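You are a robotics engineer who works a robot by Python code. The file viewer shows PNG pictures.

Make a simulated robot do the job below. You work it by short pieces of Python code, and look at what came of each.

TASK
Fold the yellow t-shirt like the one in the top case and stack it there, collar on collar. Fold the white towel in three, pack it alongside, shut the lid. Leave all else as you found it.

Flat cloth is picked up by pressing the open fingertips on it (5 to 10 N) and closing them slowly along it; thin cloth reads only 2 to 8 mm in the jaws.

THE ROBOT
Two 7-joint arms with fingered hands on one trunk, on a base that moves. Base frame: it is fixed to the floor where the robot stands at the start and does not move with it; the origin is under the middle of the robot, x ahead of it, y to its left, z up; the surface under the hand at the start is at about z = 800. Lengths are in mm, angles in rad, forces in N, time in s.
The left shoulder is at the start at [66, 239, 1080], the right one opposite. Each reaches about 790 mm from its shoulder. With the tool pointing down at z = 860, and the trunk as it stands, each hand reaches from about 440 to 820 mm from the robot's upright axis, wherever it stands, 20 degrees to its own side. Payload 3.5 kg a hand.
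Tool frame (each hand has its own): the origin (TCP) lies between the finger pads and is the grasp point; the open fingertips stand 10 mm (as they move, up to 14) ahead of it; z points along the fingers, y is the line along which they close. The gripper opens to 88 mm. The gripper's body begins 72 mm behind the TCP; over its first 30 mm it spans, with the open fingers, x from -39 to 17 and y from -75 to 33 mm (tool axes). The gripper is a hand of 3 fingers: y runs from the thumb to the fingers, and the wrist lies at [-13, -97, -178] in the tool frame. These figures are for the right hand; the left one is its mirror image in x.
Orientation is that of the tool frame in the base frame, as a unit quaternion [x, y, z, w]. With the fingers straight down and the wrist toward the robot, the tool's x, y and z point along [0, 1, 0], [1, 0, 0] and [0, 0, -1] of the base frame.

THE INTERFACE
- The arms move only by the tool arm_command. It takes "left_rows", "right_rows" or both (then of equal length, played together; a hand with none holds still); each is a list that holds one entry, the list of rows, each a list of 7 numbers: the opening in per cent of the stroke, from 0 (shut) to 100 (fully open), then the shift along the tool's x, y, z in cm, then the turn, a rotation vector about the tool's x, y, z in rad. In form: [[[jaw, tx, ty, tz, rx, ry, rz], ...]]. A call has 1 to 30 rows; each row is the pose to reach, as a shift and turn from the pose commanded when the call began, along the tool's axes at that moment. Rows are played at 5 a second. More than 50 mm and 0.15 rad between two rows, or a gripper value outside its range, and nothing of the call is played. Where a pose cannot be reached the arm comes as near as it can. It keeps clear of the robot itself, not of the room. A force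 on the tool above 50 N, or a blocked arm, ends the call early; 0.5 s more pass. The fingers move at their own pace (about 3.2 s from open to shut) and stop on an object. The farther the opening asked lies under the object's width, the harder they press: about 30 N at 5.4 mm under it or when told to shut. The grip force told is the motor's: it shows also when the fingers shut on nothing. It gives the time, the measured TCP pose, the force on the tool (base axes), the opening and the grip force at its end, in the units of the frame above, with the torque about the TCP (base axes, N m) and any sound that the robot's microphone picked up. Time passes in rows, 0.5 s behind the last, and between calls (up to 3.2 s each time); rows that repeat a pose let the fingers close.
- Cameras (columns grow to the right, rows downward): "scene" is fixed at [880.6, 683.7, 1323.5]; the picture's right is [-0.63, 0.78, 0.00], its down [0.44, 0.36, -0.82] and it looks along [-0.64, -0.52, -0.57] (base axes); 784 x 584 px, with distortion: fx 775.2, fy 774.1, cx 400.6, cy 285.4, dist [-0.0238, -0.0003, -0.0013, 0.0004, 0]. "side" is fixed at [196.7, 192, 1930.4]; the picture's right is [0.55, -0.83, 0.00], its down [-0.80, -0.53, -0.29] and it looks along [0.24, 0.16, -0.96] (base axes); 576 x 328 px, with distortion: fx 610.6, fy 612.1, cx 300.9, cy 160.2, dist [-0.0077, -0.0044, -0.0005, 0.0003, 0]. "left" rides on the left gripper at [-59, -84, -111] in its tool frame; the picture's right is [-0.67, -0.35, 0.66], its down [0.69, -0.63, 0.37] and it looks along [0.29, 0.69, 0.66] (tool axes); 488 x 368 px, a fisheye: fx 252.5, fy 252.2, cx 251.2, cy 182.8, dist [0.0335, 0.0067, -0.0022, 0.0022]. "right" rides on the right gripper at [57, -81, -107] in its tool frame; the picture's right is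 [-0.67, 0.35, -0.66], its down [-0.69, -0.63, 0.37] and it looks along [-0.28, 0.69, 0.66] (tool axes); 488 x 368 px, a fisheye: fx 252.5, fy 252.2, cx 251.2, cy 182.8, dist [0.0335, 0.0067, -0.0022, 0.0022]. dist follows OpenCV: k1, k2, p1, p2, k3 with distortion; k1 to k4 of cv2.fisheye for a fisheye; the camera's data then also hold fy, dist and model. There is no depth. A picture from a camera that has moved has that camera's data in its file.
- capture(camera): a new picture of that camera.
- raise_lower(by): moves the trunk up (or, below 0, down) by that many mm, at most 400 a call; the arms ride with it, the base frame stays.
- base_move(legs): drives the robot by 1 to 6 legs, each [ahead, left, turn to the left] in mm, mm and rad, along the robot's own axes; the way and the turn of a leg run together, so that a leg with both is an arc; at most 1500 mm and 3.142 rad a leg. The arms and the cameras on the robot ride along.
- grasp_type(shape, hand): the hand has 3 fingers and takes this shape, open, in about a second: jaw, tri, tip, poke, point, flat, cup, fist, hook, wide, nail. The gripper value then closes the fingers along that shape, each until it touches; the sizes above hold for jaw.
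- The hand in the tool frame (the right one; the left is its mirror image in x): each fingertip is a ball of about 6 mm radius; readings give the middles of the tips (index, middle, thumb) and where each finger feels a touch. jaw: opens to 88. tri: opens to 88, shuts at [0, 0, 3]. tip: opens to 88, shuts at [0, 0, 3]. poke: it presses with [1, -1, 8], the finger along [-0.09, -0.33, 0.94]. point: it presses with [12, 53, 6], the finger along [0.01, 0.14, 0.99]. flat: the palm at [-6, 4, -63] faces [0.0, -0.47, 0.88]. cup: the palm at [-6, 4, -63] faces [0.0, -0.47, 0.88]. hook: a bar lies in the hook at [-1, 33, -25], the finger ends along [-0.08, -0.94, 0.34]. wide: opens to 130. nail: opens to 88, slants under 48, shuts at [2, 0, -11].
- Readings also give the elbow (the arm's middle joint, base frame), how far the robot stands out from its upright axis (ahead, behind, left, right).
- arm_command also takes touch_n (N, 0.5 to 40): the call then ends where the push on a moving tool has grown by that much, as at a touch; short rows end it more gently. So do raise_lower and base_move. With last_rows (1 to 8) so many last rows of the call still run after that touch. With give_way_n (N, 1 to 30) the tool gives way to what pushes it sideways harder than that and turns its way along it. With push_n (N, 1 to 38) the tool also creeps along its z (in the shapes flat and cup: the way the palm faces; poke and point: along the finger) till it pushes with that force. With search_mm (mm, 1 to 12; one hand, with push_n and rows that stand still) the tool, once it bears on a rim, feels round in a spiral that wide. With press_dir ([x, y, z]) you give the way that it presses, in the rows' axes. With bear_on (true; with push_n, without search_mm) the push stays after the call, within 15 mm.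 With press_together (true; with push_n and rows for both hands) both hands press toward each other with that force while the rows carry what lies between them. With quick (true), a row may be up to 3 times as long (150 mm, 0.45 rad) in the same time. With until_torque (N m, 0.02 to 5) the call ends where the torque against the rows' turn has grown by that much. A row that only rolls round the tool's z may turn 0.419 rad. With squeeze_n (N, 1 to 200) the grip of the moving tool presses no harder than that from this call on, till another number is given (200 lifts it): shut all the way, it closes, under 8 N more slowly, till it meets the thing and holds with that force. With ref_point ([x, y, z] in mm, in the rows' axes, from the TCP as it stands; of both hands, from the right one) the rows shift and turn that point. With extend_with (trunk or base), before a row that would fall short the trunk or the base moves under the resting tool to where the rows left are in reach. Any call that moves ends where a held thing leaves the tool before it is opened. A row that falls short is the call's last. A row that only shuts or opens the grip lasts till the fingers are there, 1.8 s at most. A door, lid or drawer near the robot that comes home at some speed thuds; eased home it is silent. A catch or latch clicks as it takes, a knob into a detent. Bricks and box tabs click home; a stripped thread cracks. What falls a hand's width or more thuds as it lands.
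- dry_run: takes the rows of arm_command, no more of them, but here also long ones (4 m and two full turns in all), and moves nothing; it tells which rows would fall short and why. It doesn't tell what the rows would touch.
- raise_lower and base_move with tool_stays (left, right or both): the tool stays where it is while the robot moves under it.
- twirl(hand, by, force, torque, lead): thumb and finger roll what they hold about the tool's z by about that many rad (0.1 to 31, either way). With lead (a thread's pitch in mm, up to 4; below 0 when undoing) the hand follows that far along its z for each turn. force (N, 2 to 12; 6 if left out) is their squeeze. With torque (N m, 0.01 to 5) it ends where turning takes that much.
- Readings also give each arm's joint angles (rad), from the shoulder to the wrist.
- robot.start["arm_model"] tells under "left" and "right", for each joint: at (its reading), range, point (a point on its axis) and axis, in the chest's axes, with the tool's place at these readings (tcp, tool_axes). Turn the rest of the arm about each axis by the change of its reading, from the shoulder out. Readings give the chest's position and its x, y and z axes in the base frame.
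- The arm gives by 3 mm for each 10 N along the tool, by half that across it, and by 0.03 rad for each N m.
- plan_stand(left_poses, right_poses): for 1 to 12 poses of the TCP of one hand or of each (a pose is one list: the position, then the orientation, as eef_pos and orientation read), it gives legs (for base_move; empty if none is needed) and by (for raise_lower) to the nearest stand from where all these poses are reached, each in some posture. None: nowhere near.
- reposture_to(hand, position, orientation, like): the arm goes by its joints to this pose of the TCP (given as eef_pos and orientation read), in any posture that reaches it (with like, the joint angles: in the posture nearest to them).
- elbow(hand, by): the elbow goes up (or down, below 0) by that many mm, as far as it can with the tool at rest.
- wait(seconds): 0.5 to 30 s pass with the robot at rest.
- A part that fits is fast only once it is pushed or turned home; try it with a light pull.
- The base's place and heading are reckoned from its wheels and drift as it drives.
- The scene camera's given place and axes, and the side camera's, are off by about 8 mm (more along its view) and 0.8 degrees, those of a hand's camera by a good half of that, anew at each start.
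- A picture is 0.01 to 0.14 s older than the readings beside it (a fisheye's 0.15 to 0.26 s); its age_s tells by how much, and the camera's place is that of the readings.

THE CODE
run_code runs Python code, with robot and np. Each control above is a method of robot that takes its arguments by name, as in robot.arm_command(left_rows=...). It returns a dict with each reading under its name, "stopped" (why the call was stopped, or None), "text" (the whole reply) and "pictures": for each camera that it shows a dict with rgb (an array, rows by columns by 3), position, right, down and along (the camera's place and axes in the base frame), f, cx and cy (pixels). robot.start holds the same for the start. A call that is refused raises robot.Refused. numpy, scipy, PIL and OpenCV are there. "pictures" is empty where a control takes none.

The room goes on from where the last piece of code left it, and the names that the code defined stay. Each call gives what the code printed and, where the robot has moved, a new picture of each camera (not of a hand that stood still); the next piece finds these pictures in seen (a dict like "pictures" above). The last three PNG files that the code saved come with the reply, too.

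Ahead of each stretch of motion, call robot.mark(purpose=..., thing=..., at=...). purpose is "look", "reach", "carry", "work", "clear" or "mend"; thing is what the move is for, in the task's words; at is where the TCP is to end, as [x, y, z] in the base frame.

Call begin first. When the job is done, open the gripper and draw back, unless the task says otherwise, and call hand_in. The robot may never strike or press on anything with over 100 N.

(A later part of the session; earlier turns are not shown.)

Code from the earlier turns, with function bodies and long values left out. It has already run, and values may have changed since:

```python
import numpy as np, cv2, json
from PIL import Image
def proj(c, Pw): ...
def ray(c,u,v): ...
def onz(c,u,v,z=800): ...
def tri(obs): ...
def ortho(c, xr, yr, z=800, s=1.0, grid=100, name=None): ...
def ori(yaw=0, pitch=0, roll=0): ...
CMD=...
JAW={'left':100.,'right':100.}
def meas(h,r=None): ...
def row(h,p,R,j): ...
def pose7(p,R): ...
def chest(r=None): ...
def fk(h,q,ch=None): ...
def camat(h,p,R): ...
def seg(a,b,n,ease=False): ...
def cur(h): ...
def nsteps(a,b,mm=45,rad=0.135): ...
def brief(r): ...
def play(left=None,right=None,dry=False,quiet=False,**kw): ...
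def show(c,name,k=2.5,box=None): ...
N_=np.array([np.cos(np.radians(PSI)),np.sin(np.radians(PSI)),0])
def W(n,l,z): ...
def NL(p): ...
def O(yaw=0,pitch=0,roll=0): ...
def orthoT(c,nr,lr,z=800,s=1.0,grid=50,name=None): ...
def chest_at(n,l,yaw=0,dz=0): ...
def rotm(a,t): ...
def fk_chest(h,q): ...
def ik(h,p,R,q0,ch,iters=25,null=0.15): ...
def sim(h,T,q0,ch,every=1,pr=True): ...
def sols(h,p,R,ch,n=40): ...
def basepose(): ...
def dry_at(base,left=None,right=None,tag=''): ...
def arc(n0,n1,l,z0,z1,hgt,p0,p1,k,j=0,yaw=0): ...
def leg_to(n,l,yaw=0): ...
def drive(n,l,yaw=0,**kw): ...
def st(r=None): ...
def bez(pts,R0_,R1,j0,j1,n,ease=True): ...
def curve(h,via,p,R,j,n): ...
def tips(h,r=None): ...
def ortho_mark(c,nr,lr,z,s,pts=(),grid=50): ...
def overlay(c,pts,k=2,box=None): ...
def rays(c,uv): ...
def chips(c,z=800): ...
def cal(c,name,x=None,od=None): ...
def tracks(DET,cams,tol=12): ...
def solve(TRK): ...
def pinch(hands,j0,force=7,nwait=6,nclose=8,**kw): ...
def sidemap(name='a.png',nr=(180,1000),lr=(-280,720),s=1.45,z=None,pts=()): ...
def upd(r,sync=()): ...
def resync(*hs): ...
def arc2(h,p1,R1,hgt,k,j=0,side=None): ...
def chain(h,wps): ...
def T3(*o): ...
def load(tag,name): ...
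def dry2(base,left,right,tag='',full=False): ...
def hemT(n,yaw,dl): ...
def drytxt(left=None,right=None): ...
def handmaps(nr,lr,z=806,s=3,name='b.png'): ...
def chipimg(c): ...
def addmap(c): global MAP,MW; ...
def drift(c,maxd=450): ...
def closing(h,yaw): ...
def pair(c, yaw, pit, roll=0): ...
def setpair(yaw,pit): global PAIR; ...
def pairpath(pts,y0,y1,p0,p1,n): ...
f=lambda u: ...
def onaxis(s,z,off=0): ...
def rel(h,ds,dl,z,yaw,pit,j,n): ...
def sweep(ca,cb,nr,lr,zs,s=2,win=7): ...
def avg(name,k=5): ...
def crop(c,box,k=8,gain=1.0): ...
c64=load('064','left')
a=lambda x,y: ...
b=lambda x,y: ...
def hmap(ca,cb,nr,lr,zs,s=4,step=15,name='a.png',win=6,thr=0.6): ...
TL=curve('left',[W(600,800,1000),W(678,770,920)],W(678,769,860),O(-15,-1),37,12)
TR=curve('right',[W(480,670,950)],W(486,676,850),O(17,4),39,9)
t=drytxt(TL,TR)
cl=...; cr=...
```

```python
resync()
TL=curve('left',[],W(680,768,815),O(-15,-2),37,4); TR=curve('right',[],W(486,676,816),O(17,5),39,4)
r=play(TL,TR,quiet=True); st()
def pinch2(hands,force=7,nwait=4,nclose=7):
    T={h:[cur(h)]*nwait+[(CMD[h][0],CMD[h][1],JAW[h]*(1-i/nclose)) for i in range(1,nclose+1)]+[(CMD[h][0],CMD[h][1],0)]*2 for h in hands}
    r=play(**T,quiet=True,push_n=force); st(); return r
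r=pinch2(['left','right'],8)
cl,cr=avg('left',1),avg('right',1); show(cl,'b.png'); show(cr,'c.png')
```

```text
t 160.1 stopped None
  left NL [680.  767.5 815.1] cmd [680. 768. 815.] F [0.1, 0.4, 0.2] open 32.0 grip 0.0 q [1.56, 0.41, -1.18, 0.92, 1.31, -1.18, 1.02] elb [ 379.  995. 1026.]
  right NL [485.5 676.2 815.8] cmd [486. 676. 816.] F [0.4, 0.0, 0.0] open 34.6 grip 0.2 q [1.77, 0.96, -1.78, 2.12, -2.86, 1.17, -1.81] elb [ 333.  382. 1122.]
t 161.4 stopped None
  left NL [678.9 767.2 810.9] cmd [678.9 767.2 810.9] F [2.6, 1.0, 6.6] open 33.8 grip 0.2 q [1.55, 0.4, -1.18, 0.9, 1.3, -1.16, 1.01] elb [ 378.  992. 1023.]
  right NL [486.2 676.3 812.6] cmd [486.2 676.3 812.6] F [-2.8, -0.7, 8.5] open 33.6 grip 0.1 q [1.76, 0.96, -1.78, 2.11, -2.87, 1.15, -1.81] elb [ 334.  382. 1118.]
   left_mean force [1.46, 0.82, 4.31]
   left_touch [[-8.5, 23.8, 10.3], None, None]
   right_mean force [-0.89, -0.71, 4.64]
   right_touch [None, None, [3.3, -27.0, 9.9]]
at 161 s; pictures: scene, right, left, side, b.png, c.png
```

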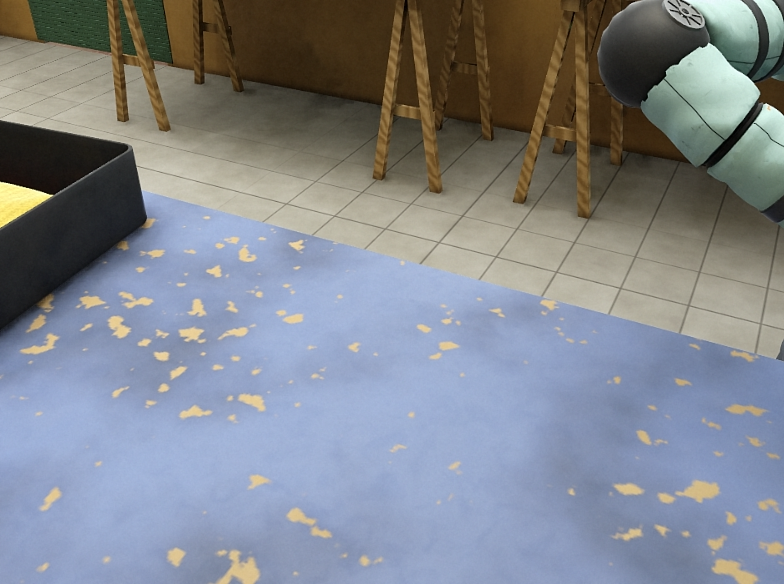

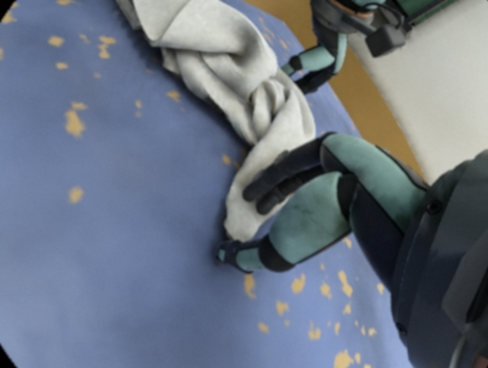

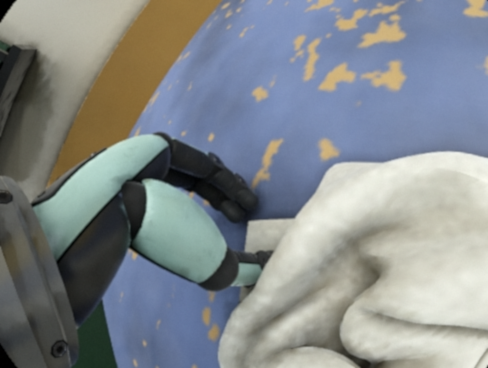

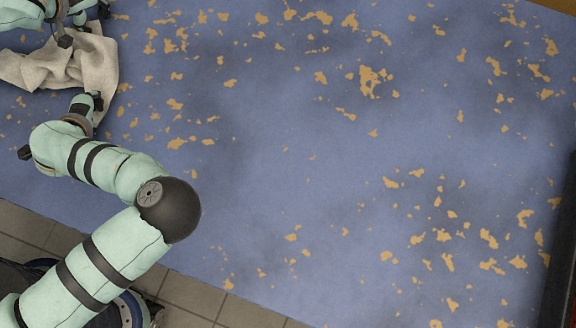

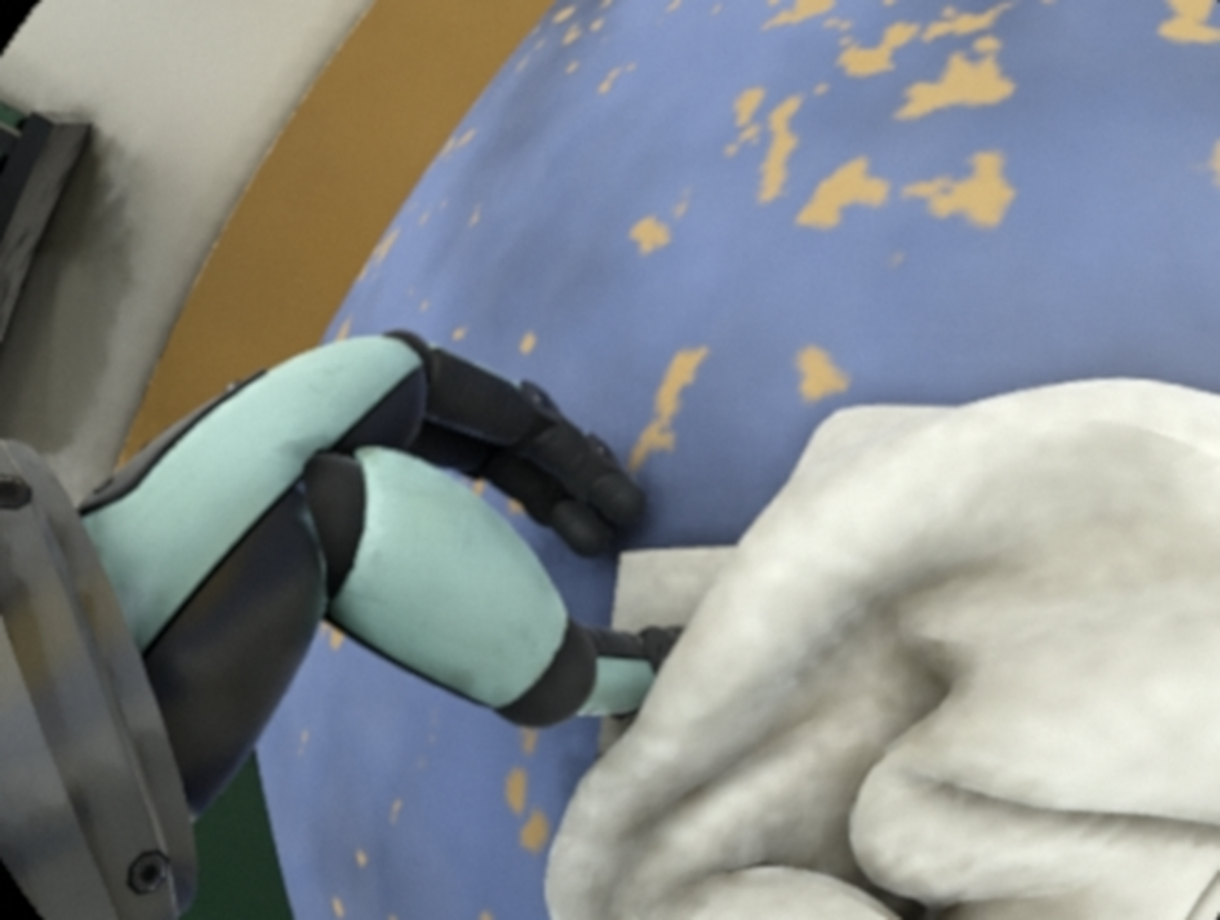

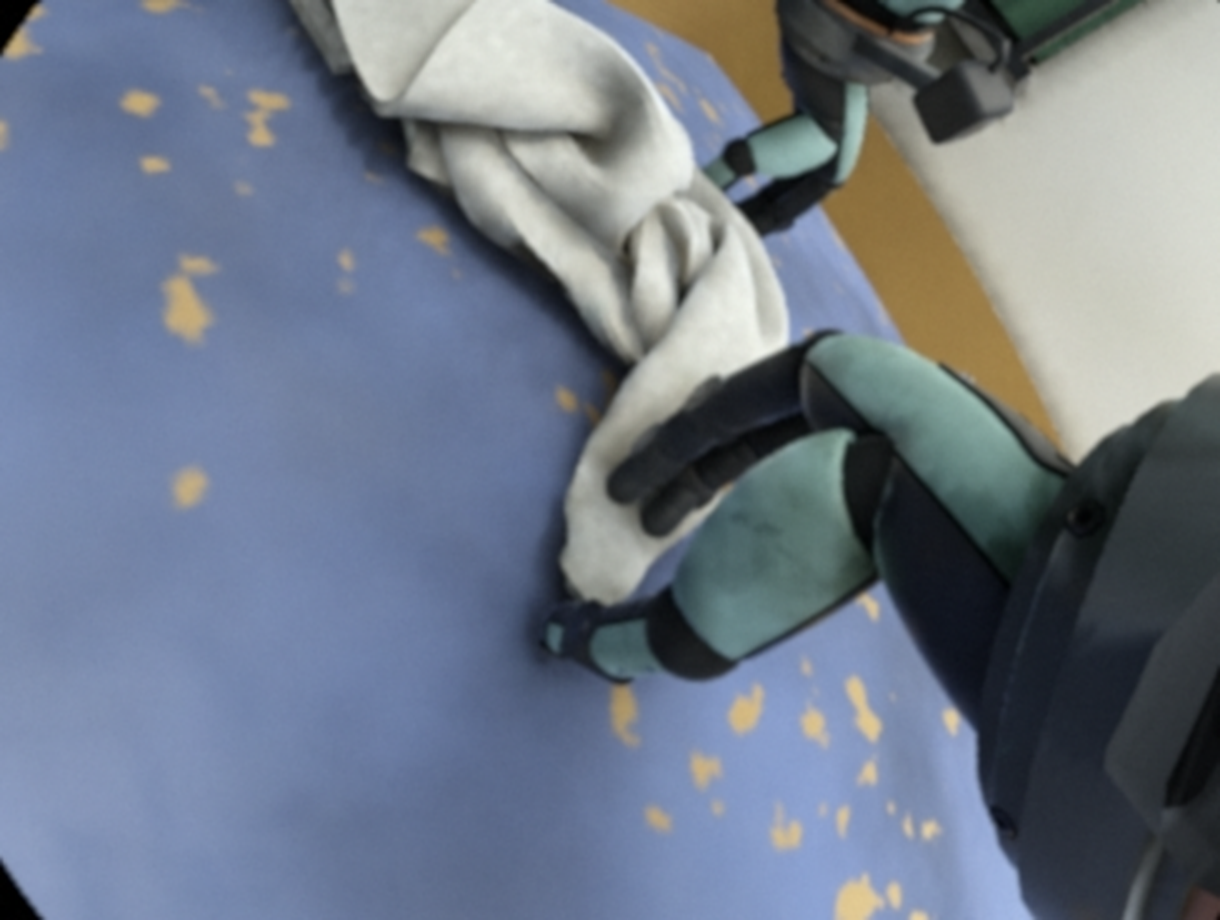

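```python
print([x for x in r['text'].split('\n') if 'short' in x or 'row' in x])
TL=[(CMD['left'][0],CMD['left'][1],j) for j in(32,27,22,16,10,5,0,0,0)]; TR=[(CMD['right'][0],CMD['right'][1],j) for j in(34,28,22,16,10,5,0,0,0)]
r=play(TL,TR,quiet=True); st(); print(r['left_fingertips'],r['right_fingertips'])
cl,cr=avg('left',1),avg('right',1); show(cl,'b.png',4,(150,120,400,340)); show(cr,'c.png',4,(120,100,370,320))
```

```text
['right hand out of reach, approached as far as the arm can: row 4 (row 4: joint 5 at its end (1 is at the shoulder); short by 0.0 mm and 0.0 rad)']
t 165.7 stopped None
  left NL [679.4 767.7 809.7] cmd [678.9 767.2 810.9] F [0.1, -1.8, 4.2] open 6.0 grip 29.7 q [1.55, 0.4, -1.18, 0.9, 1.29, -1.15, 1.01] elb [ 378.  993. 1023.]
  right NL [486.8 676.4 813. ] cmd [486.2 676.3 812.6] F [-0.7, 0.0, 9.7] open 6.0 grip 30.2 q [1.88, 0.92, -1.93, 2.1, -2.86, 1.09, -1.66] elb [ 338.  400. 1146.]
   left_mean force [0.95, -0.18, 6.04]
   right_mean force [-0.64, -1.0, 8.22]
[[-5.2, 8.0, 1.5], [9.7, 5.0, 0.5], [0.1, -0.8, -1.4]] [[5.4, 9.8, 3.2], [-10.2, 6.6, 0.6], [0.9, -5.3, 0.3]]
at 166 s; pictures: scene, right, left, side, b.png, c.png
```

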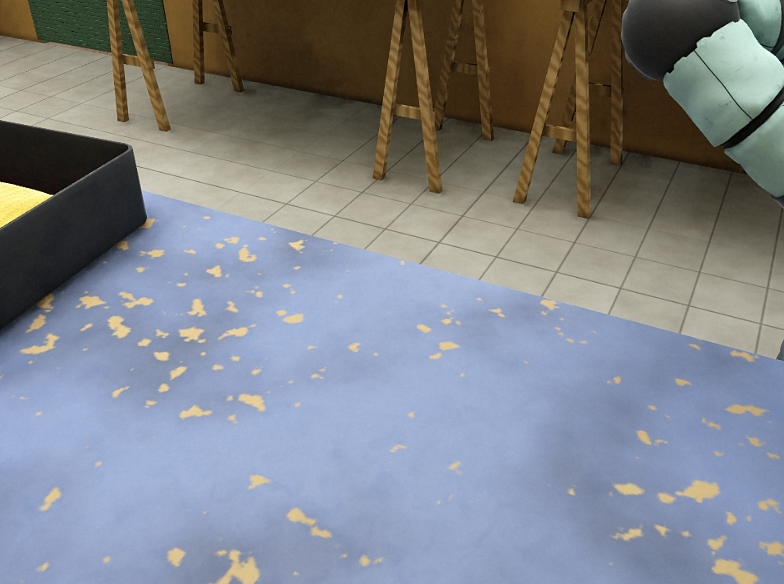

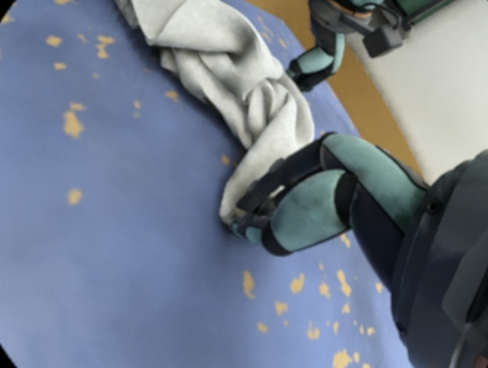

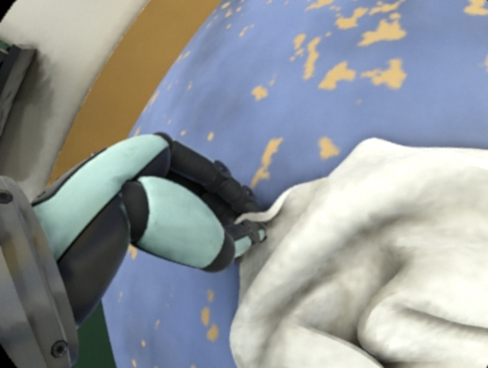

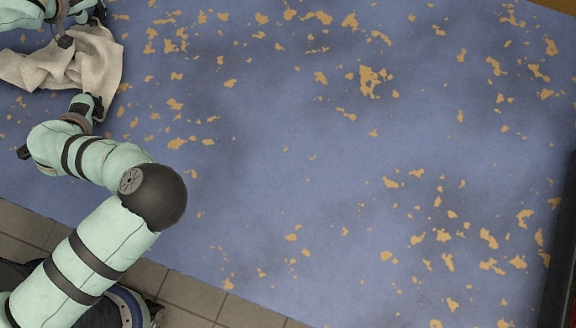

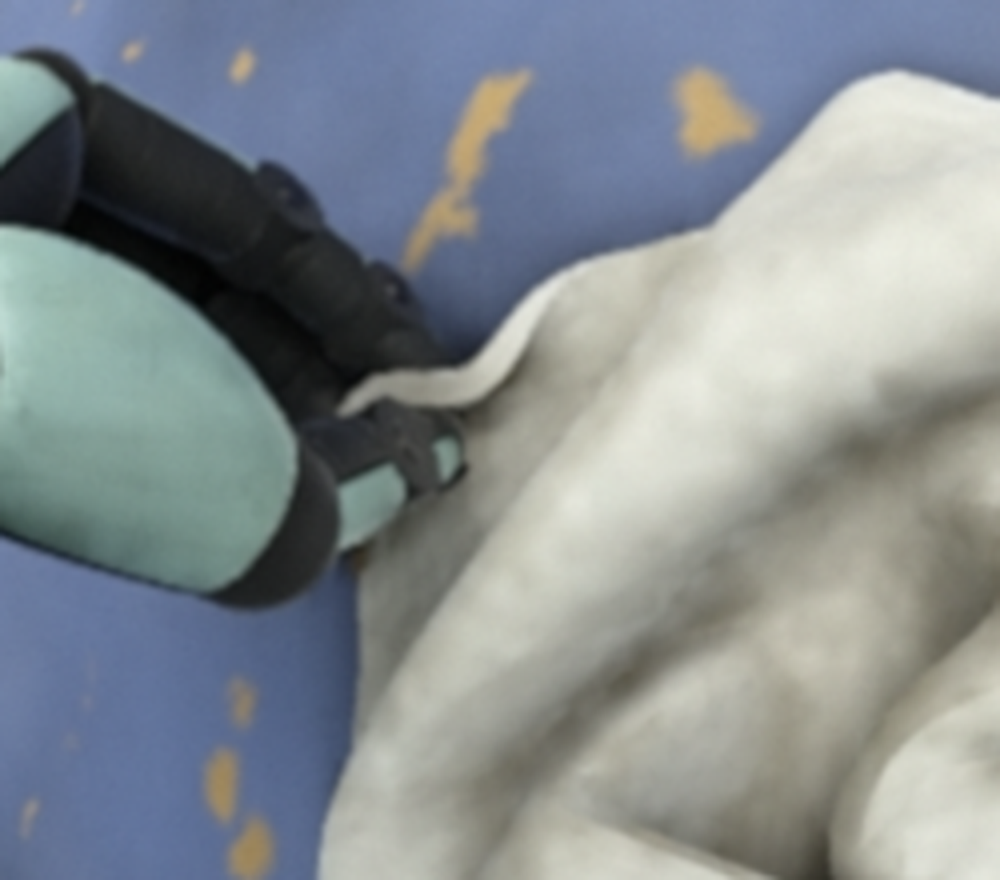

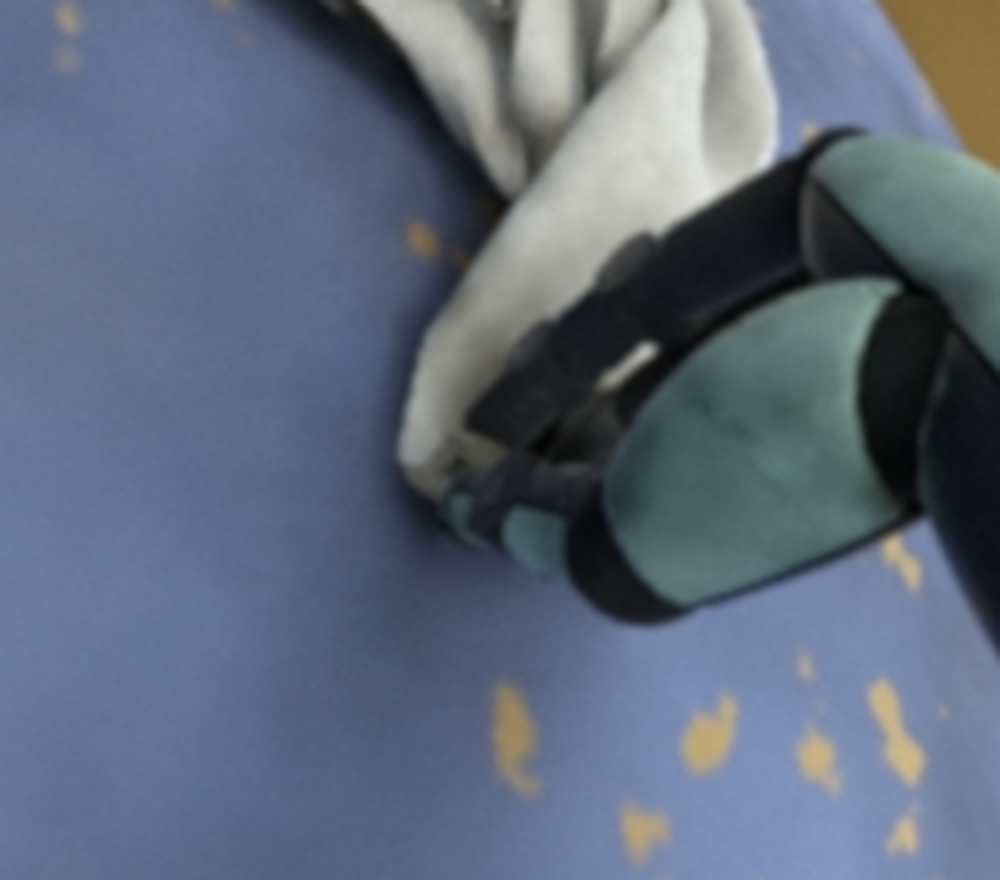

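```python
TL=curve('left',[W(675,768,920)],W(590,765,1060),O(-10,10),0,11); TR=curve('right',[W(490,660,930)],W(560,520,1060),O(5,5),0,11)
t=drytxt(TL,TR); print(t)
if 'short' not in t:
    robot.mark(purpose='work',thing='white towel: lift and spread it',at=W(560,520,1060).tolist())
    r=play(TL,TR,quiet=True); st()
    cl,cr=avg('left',1),avg('right',1); show(cl,'b.png'); show(cr,'c.png'); show(avg('side',1),'a.png',4,(0,0,260,200))
```

```text
every row is in reach
t 168.5 stopped None
  left NL [ 589.9  765.7 1056.6] cmd [ 590.  765. 1060.] F [0.8, -0.4, -2.2] open 2.8 grip 30.6 q [1.87, 0.75, -1.1, 1.62, 1.54, -1.73, 1.66] elb [ 373. 1065. 1150.]
  right NL [ 559.7  519.9 1056.5] cmd [ 560.  520. 1060.] F [-2.0, 1.1, -0.5] open 2.4 grip 30.1 q [2.35, 1.4, -1.9, 1.86, -1.94, 1.1, -2.53] elb [ 222.  317. 1246.]
at 170 s; pictures: scene, right, left, side, b.png, c.png, a.png
```

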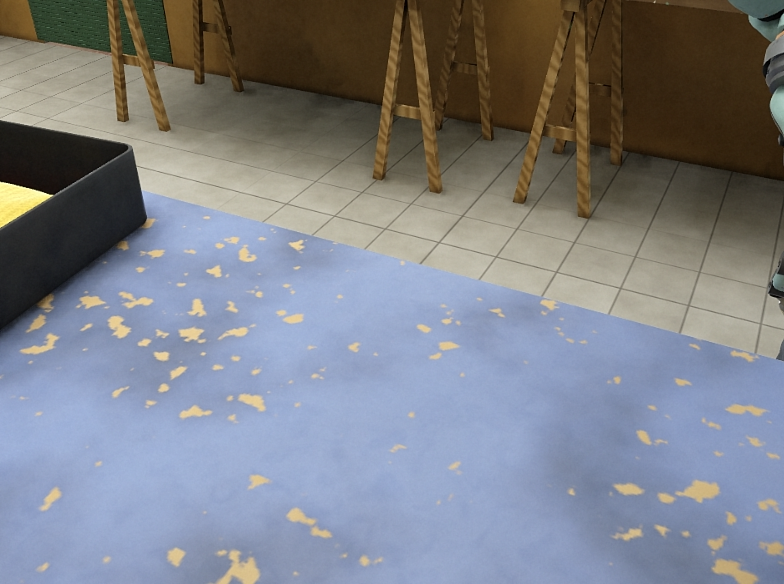

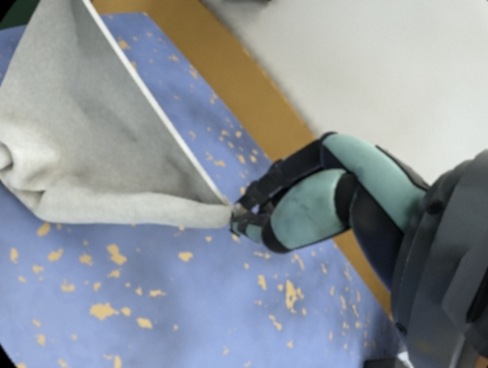

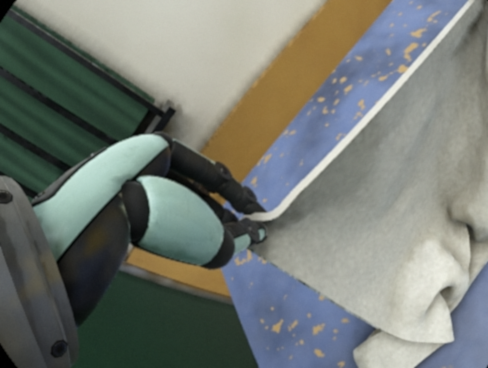

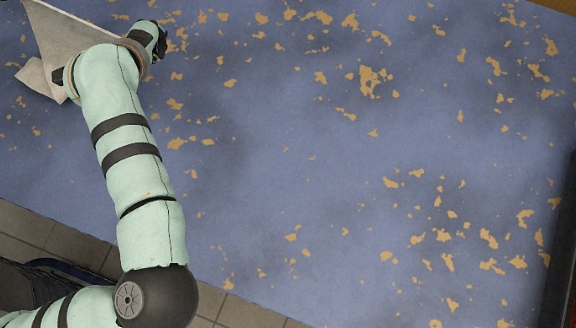

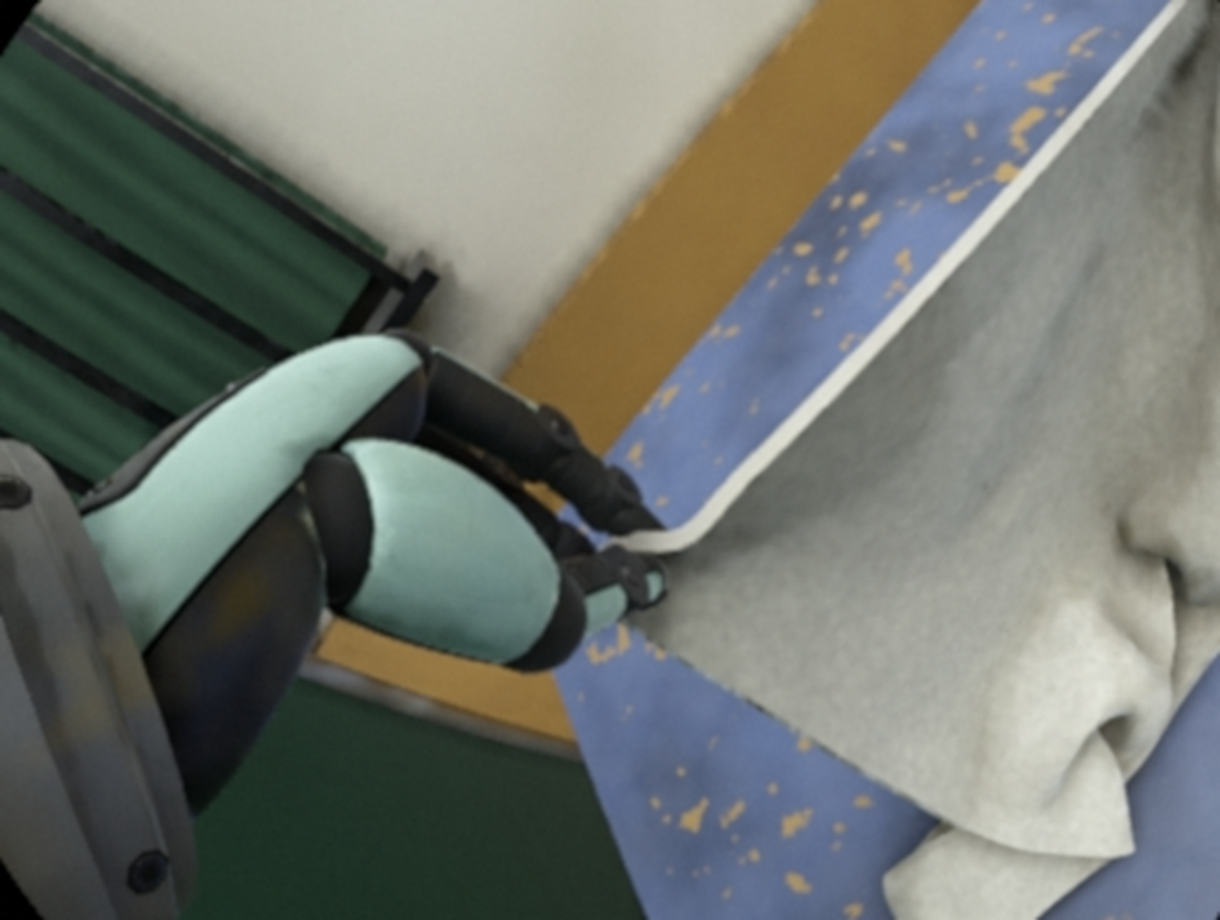

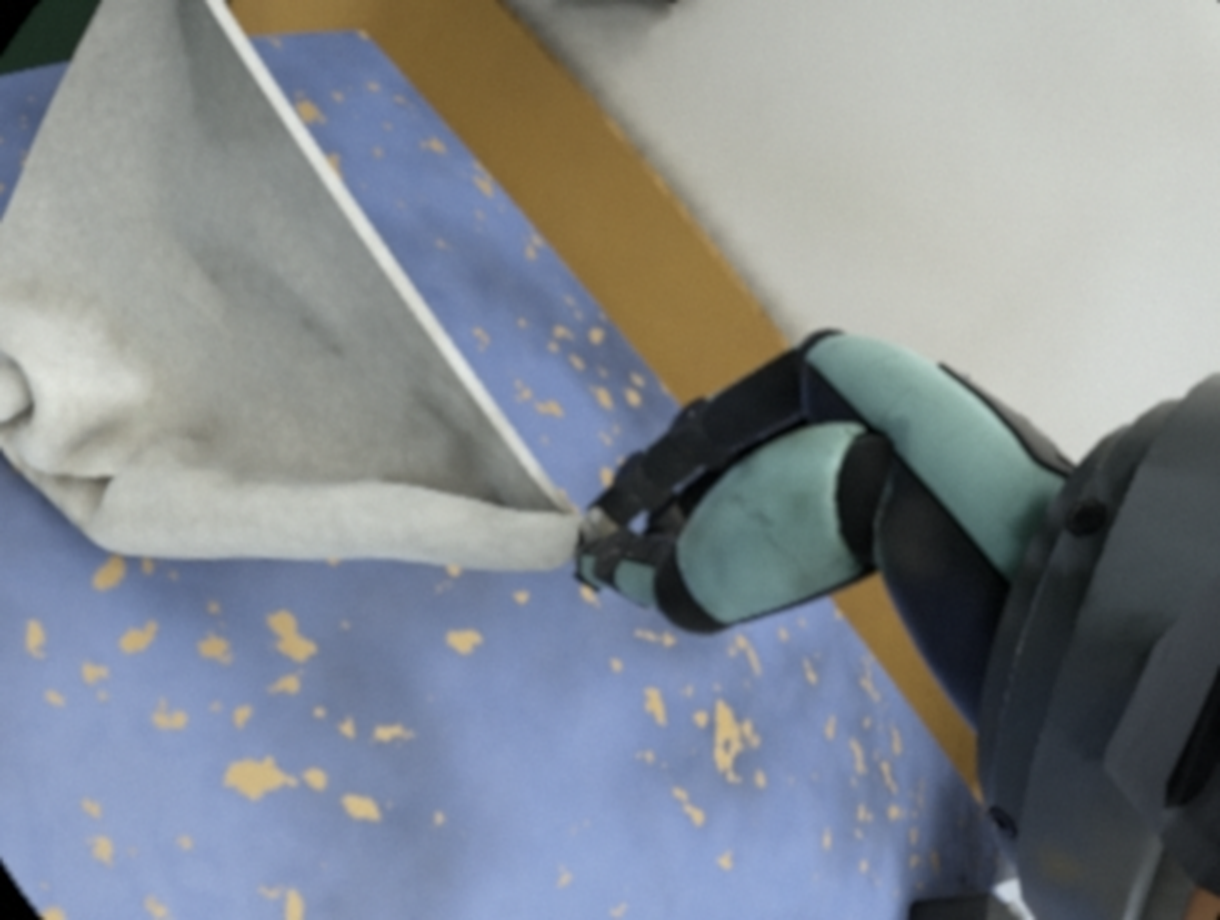

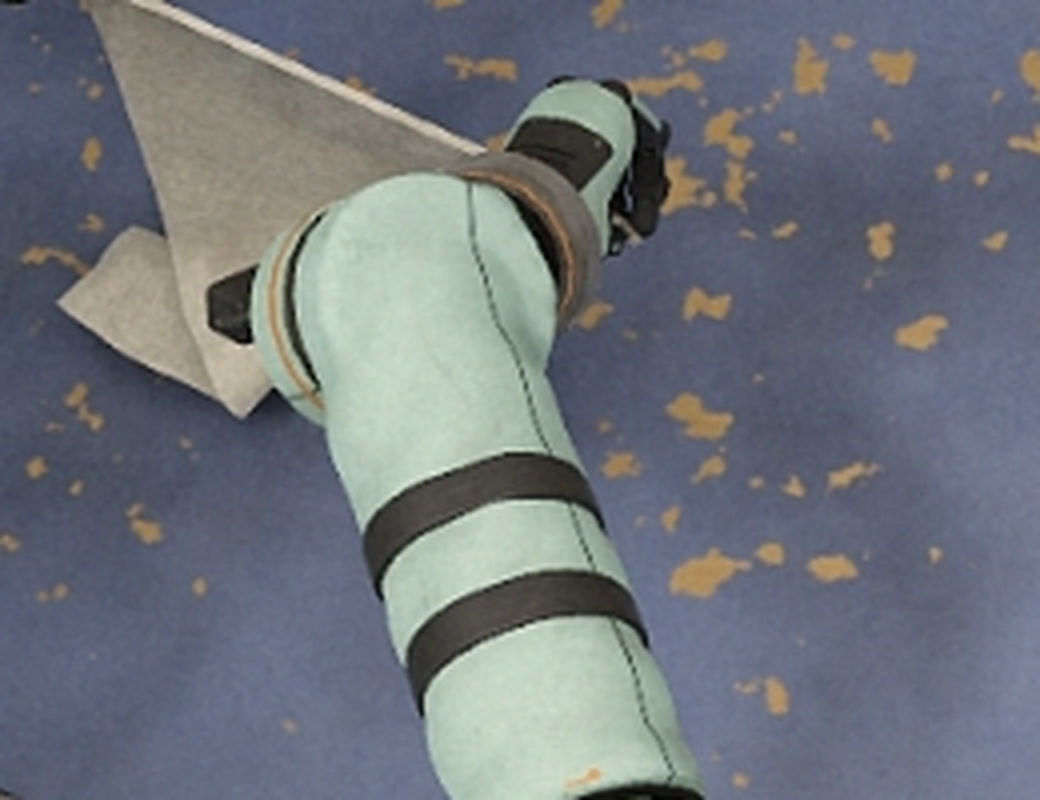

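```python
resync()
TL=curve('left',[W(580,762,1150)],W(480,770,1330),O(-10,25),0,11); TR=curve('right',[W(555,523,1150)],W(480,528,1330),O(-5,25),0,11)
t=drytxt(TL,TR); print(t)
if 'short' not in t:
    robot.mark(purpose='carry',thing='white towel',at=W(480,150,1330).tolist())
    r=play(TL,TR,quiet=True); st()
    if not r['stopped']:
        r=drive(-23,330,0); st()
    cl,cr=avg('left',1),avg('right',1); show(cl,'b.png'); show(cr,'c.png'); print(drift(cl,900),drift(cr,900))
```

```text
every row is in reach
t 172.2 stopped None
  left NL [ 479.7  770.7 1329.8] cmd [ 480.  770. 1330.] F [0.8, 1.0, -1.8] open 2.6 grip 30.0 q [2.4, 0.84, -0.99, 1.54, 1.94, -2.06, 1.76] elb [ 301. 1055. 1299.]
  right NL [ 479.8  529.4 1329.6] cmd [ 480.  528. 1330.] F [-0.8, -1.0, -0.7] open 1.8 grip 30.0 q [2.76, 1.4, -1.61, 1.72, -2.15, 1.72, -2.72] elb [ 167.  334. 1306.]
base [-23. 321.   0.] 0.2 stopped None
t 175.7 stopped None
  left NL [ 480.3  337.7 1329.1] cmd [ 479.5  338.1 1330. ] F [1.2, 0.7, -1.3] open 2.6 grip 29.6 q [2.41, 0.84, -0.99, 1.55, 1.94, -2.06, 1.76] elb [ 293.  619. 1299.]
  right NL [ 487.1   96.6 1329.4] cmd [ 486.    96.2 1330. ] F [-2.3, -0.8, -1.5] open 2.0 grip 30.2 q [2.76, 1.4, -1.61, 1.72, -2.15, 1.72, -2.72] elb [ 179. -105. 1306.]
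{'score': 0.93, 'true_minus_told_n': np.float64(-16.0), 'l': np.float64(10.0), 'npx': 7130} {'score': 0.87, 'true_minus_told_n': np.float64(-6.0), 'l': np.float64(8.0), 'npx': 17822}
at 177 s; pictures: scene, right, left, side, b.png, c.png
```

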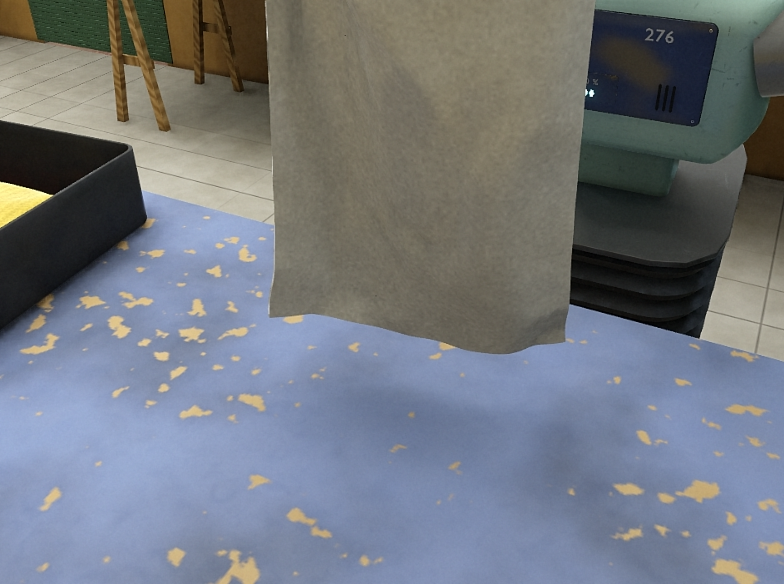

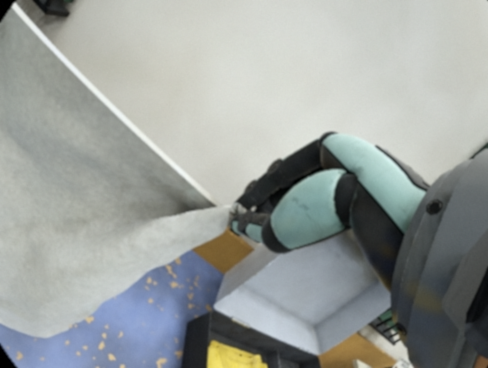

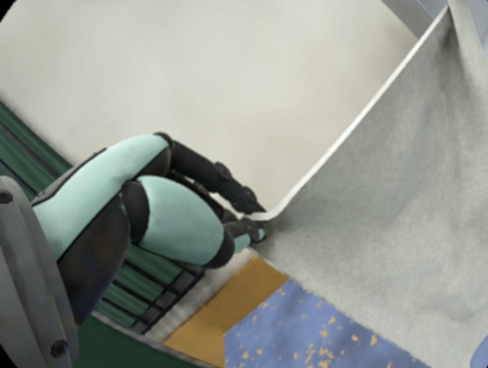

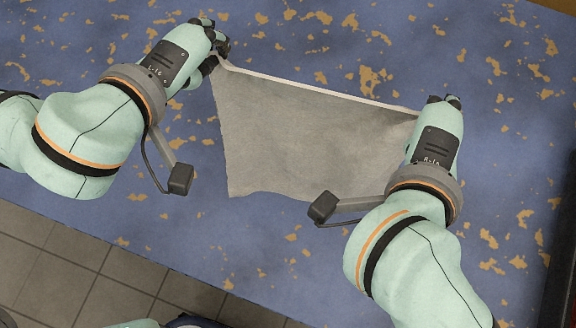

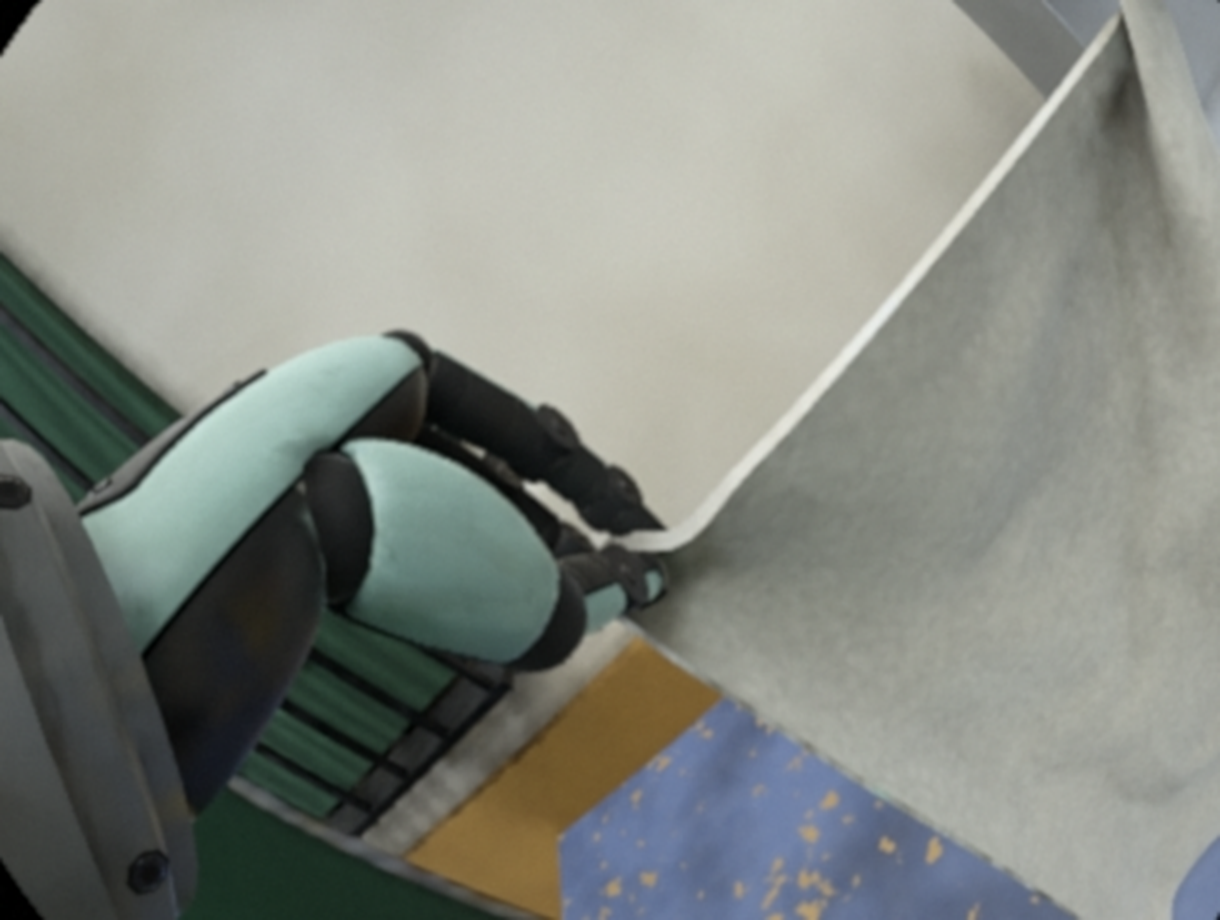

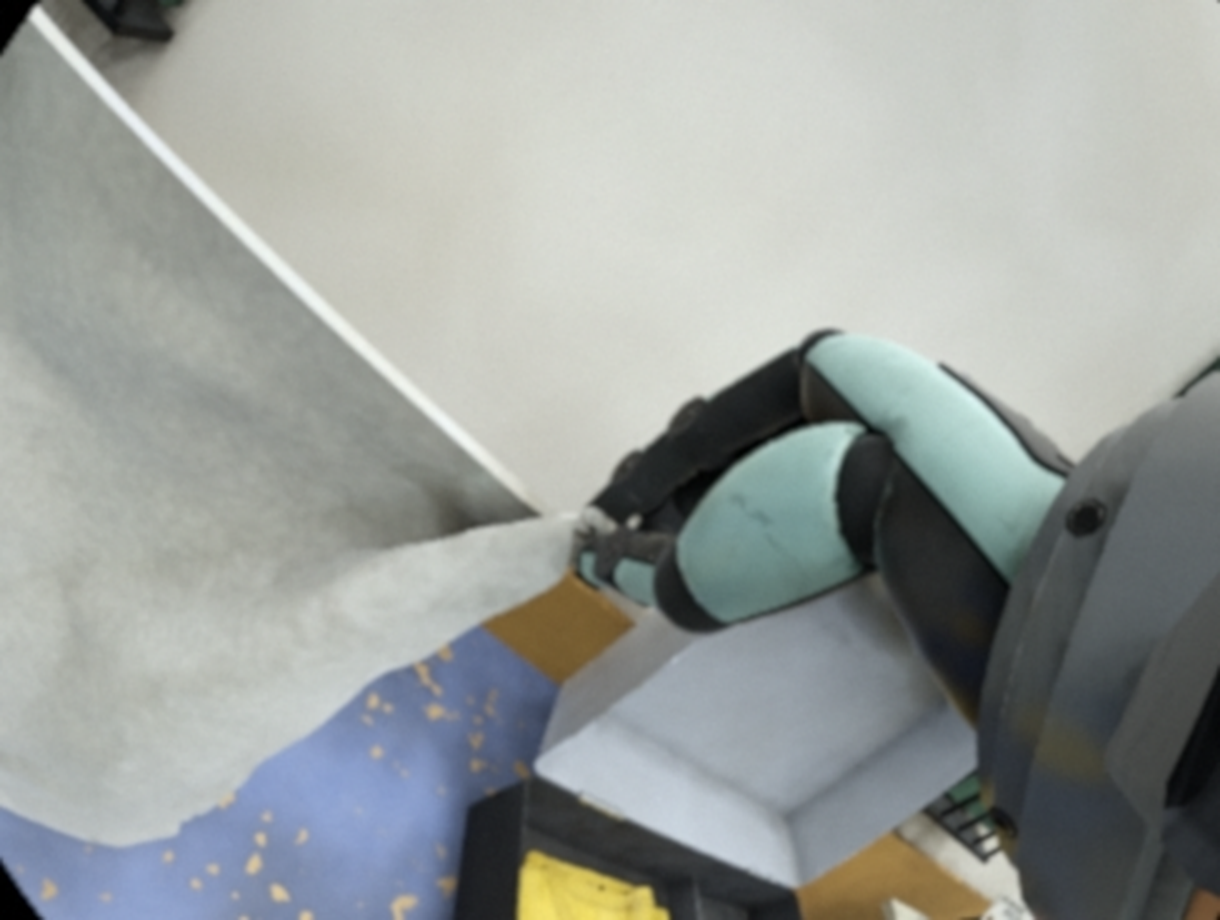

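```python
C12={k:cal(seen[k],k) for k in seen}
print('bottom left',T3((C12['scene'],565,342),(C12['side'],229.5,197.5)))
def onplane_n(c,u,v,n):
    w=ray(c,u,v); t=(n-c['position']@N_)/(w@N_); return NL(c['position']+t*w).round()
for n in(460,475,490): print(n,'bottom right',onplane_n(C12['scene'],269.5,317,n),'bottom left',onplane_n(C12['scene'],565,342,n),'mid',onplane_n(C12['scene'],500,354,n),'edge top',onplane_n(C12['scene'],266,0,n),onplane_n(C12['scene'],594,0,n))
TP=np.vstack([tips('left'),tips('right')]); print([NL(p).round().tolist() for p in TP])
Image.fromarray(overlay(C12['side'],TP,3,(140,0,500,240))).save('a.png')
Image.fromarray(crop(avg('right',3),(130,160,290,290),7,0.8)).save('b.png')
```

```text
bottom left (array([414., 364., 861.]), array([1.8, 1.8]))
460 bottom right [460.  54. 820.] bottom left [460. 375. 898.] mid [460. 317. 864.] edge top [ 460.   89. 1159.] [ 460.  360. 1189.]
475 bottom right [475.  66. 833.] bottom left [475. 378. 910.] mid [475. 322. 876.] edge top [ 475.  100. 1163.] [ 475.  364. 1193.]
490 bottom right [490.  78. 847.] bottom left [490. 381. 922.] mid [490. 326. 889.] edge top [ 490.  111. 1168.] [ 490.  367. 1196.]
[[488.0, 330.0, 1330.0], [485.0, 348.0, 1330.0], [480.0, 338.0, 1329.0], [498.0, 101.0, 1329.0], [492.0, 88.0, 1330.0], [484.0, 98.0, 1326.0]]
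at 179 s; pictures: a.png, b.png
```

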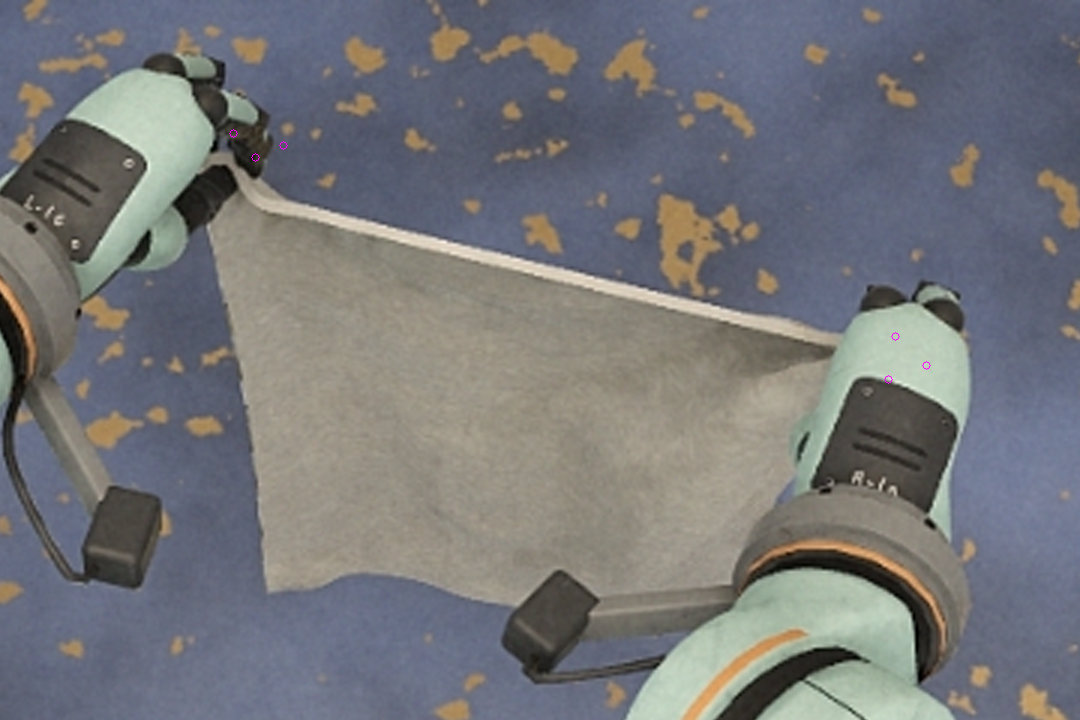

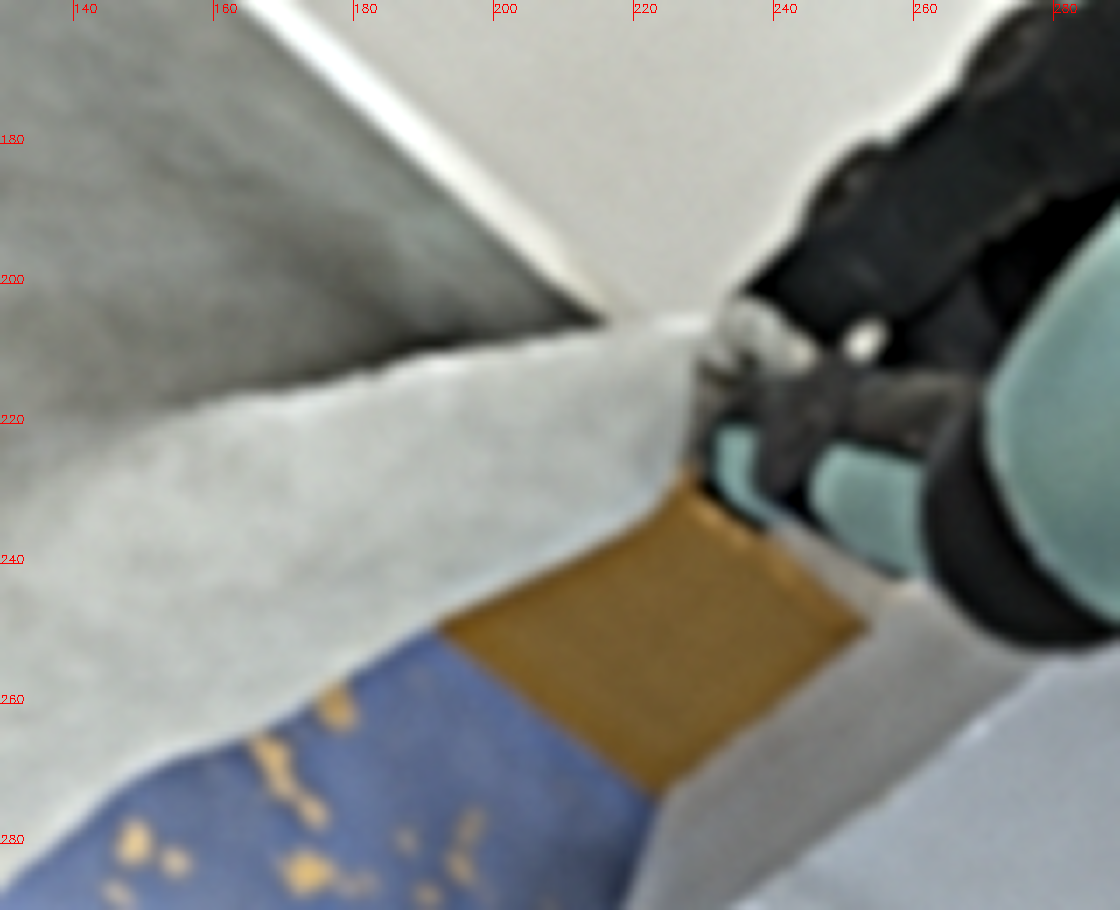

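```python
resync(); d=NL(CMD['left'][0]-CMD['right'][0]); y0=np.degrees(np.arctan2(-d[0],d[1])); c0=setpair(y0,25)
A=pairpath([c0,W(400,290,1330),W(335,320,1320),W(338,320,1280)],y0,0,25,15,10)
B=pairpath([W(338,320,1280),W(345,320,1262),W(530,320,1110),W(690,320,965)],0,0,15,5,17)
TL,TR=A[0]+B[0],A[1]+B[1]
E=pairpath([W(690,320,965),W(560,320,825)],0,0,5,5,3)
t=drytxt(TL,TR); print(t); print(drytxt(TL[::2]+E[0]+[(W(385,445,810),O(),40)],TR[::2]+E[1]+[(W(385,195,810),O(),40)]))
if 'short' not in t:
    robot.mark(purpose='work',thing='white towel: lay it out',at=TL[-1][0].tolist())
    r=play(TL,TR,quiet=True); st(); sidemap(nr=(250,800),lr=(50,600),s=2)
```

```text
every row is in reach
right hand would fall short: row 18 (row 18: joint 5 at its end (1 is at the shoulder); short by 17.0 mm and 0.017 rad; another posture of the arm reaches the last pose; with extend_with the robot looks for a place from which the rows are i
t 185.3 stopped None
  left NL [691.  442.4 964.7] cmd [689.9 440.6 964.9] F [0.8, -1.1, -0.7] open 2.4 grip 30.5 q [1.61, 0.79, -1.02, 1.26, 1.44, -1.33, 1.09] elb [ 361.  665. 1085.]
  right NL [689.4 198.1 964.5] cmd [690.1 199.4 965.1] F [-2.1, 2.0, -1.1] open 1.8 grip 29.8 q [1.91, 0.8, -1.52, 1.27, -2.34, 1.32, -2.4] elb [ 362.    6. 1155.]
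at 185 s; pictures: scene, right, left, side, a.png
```

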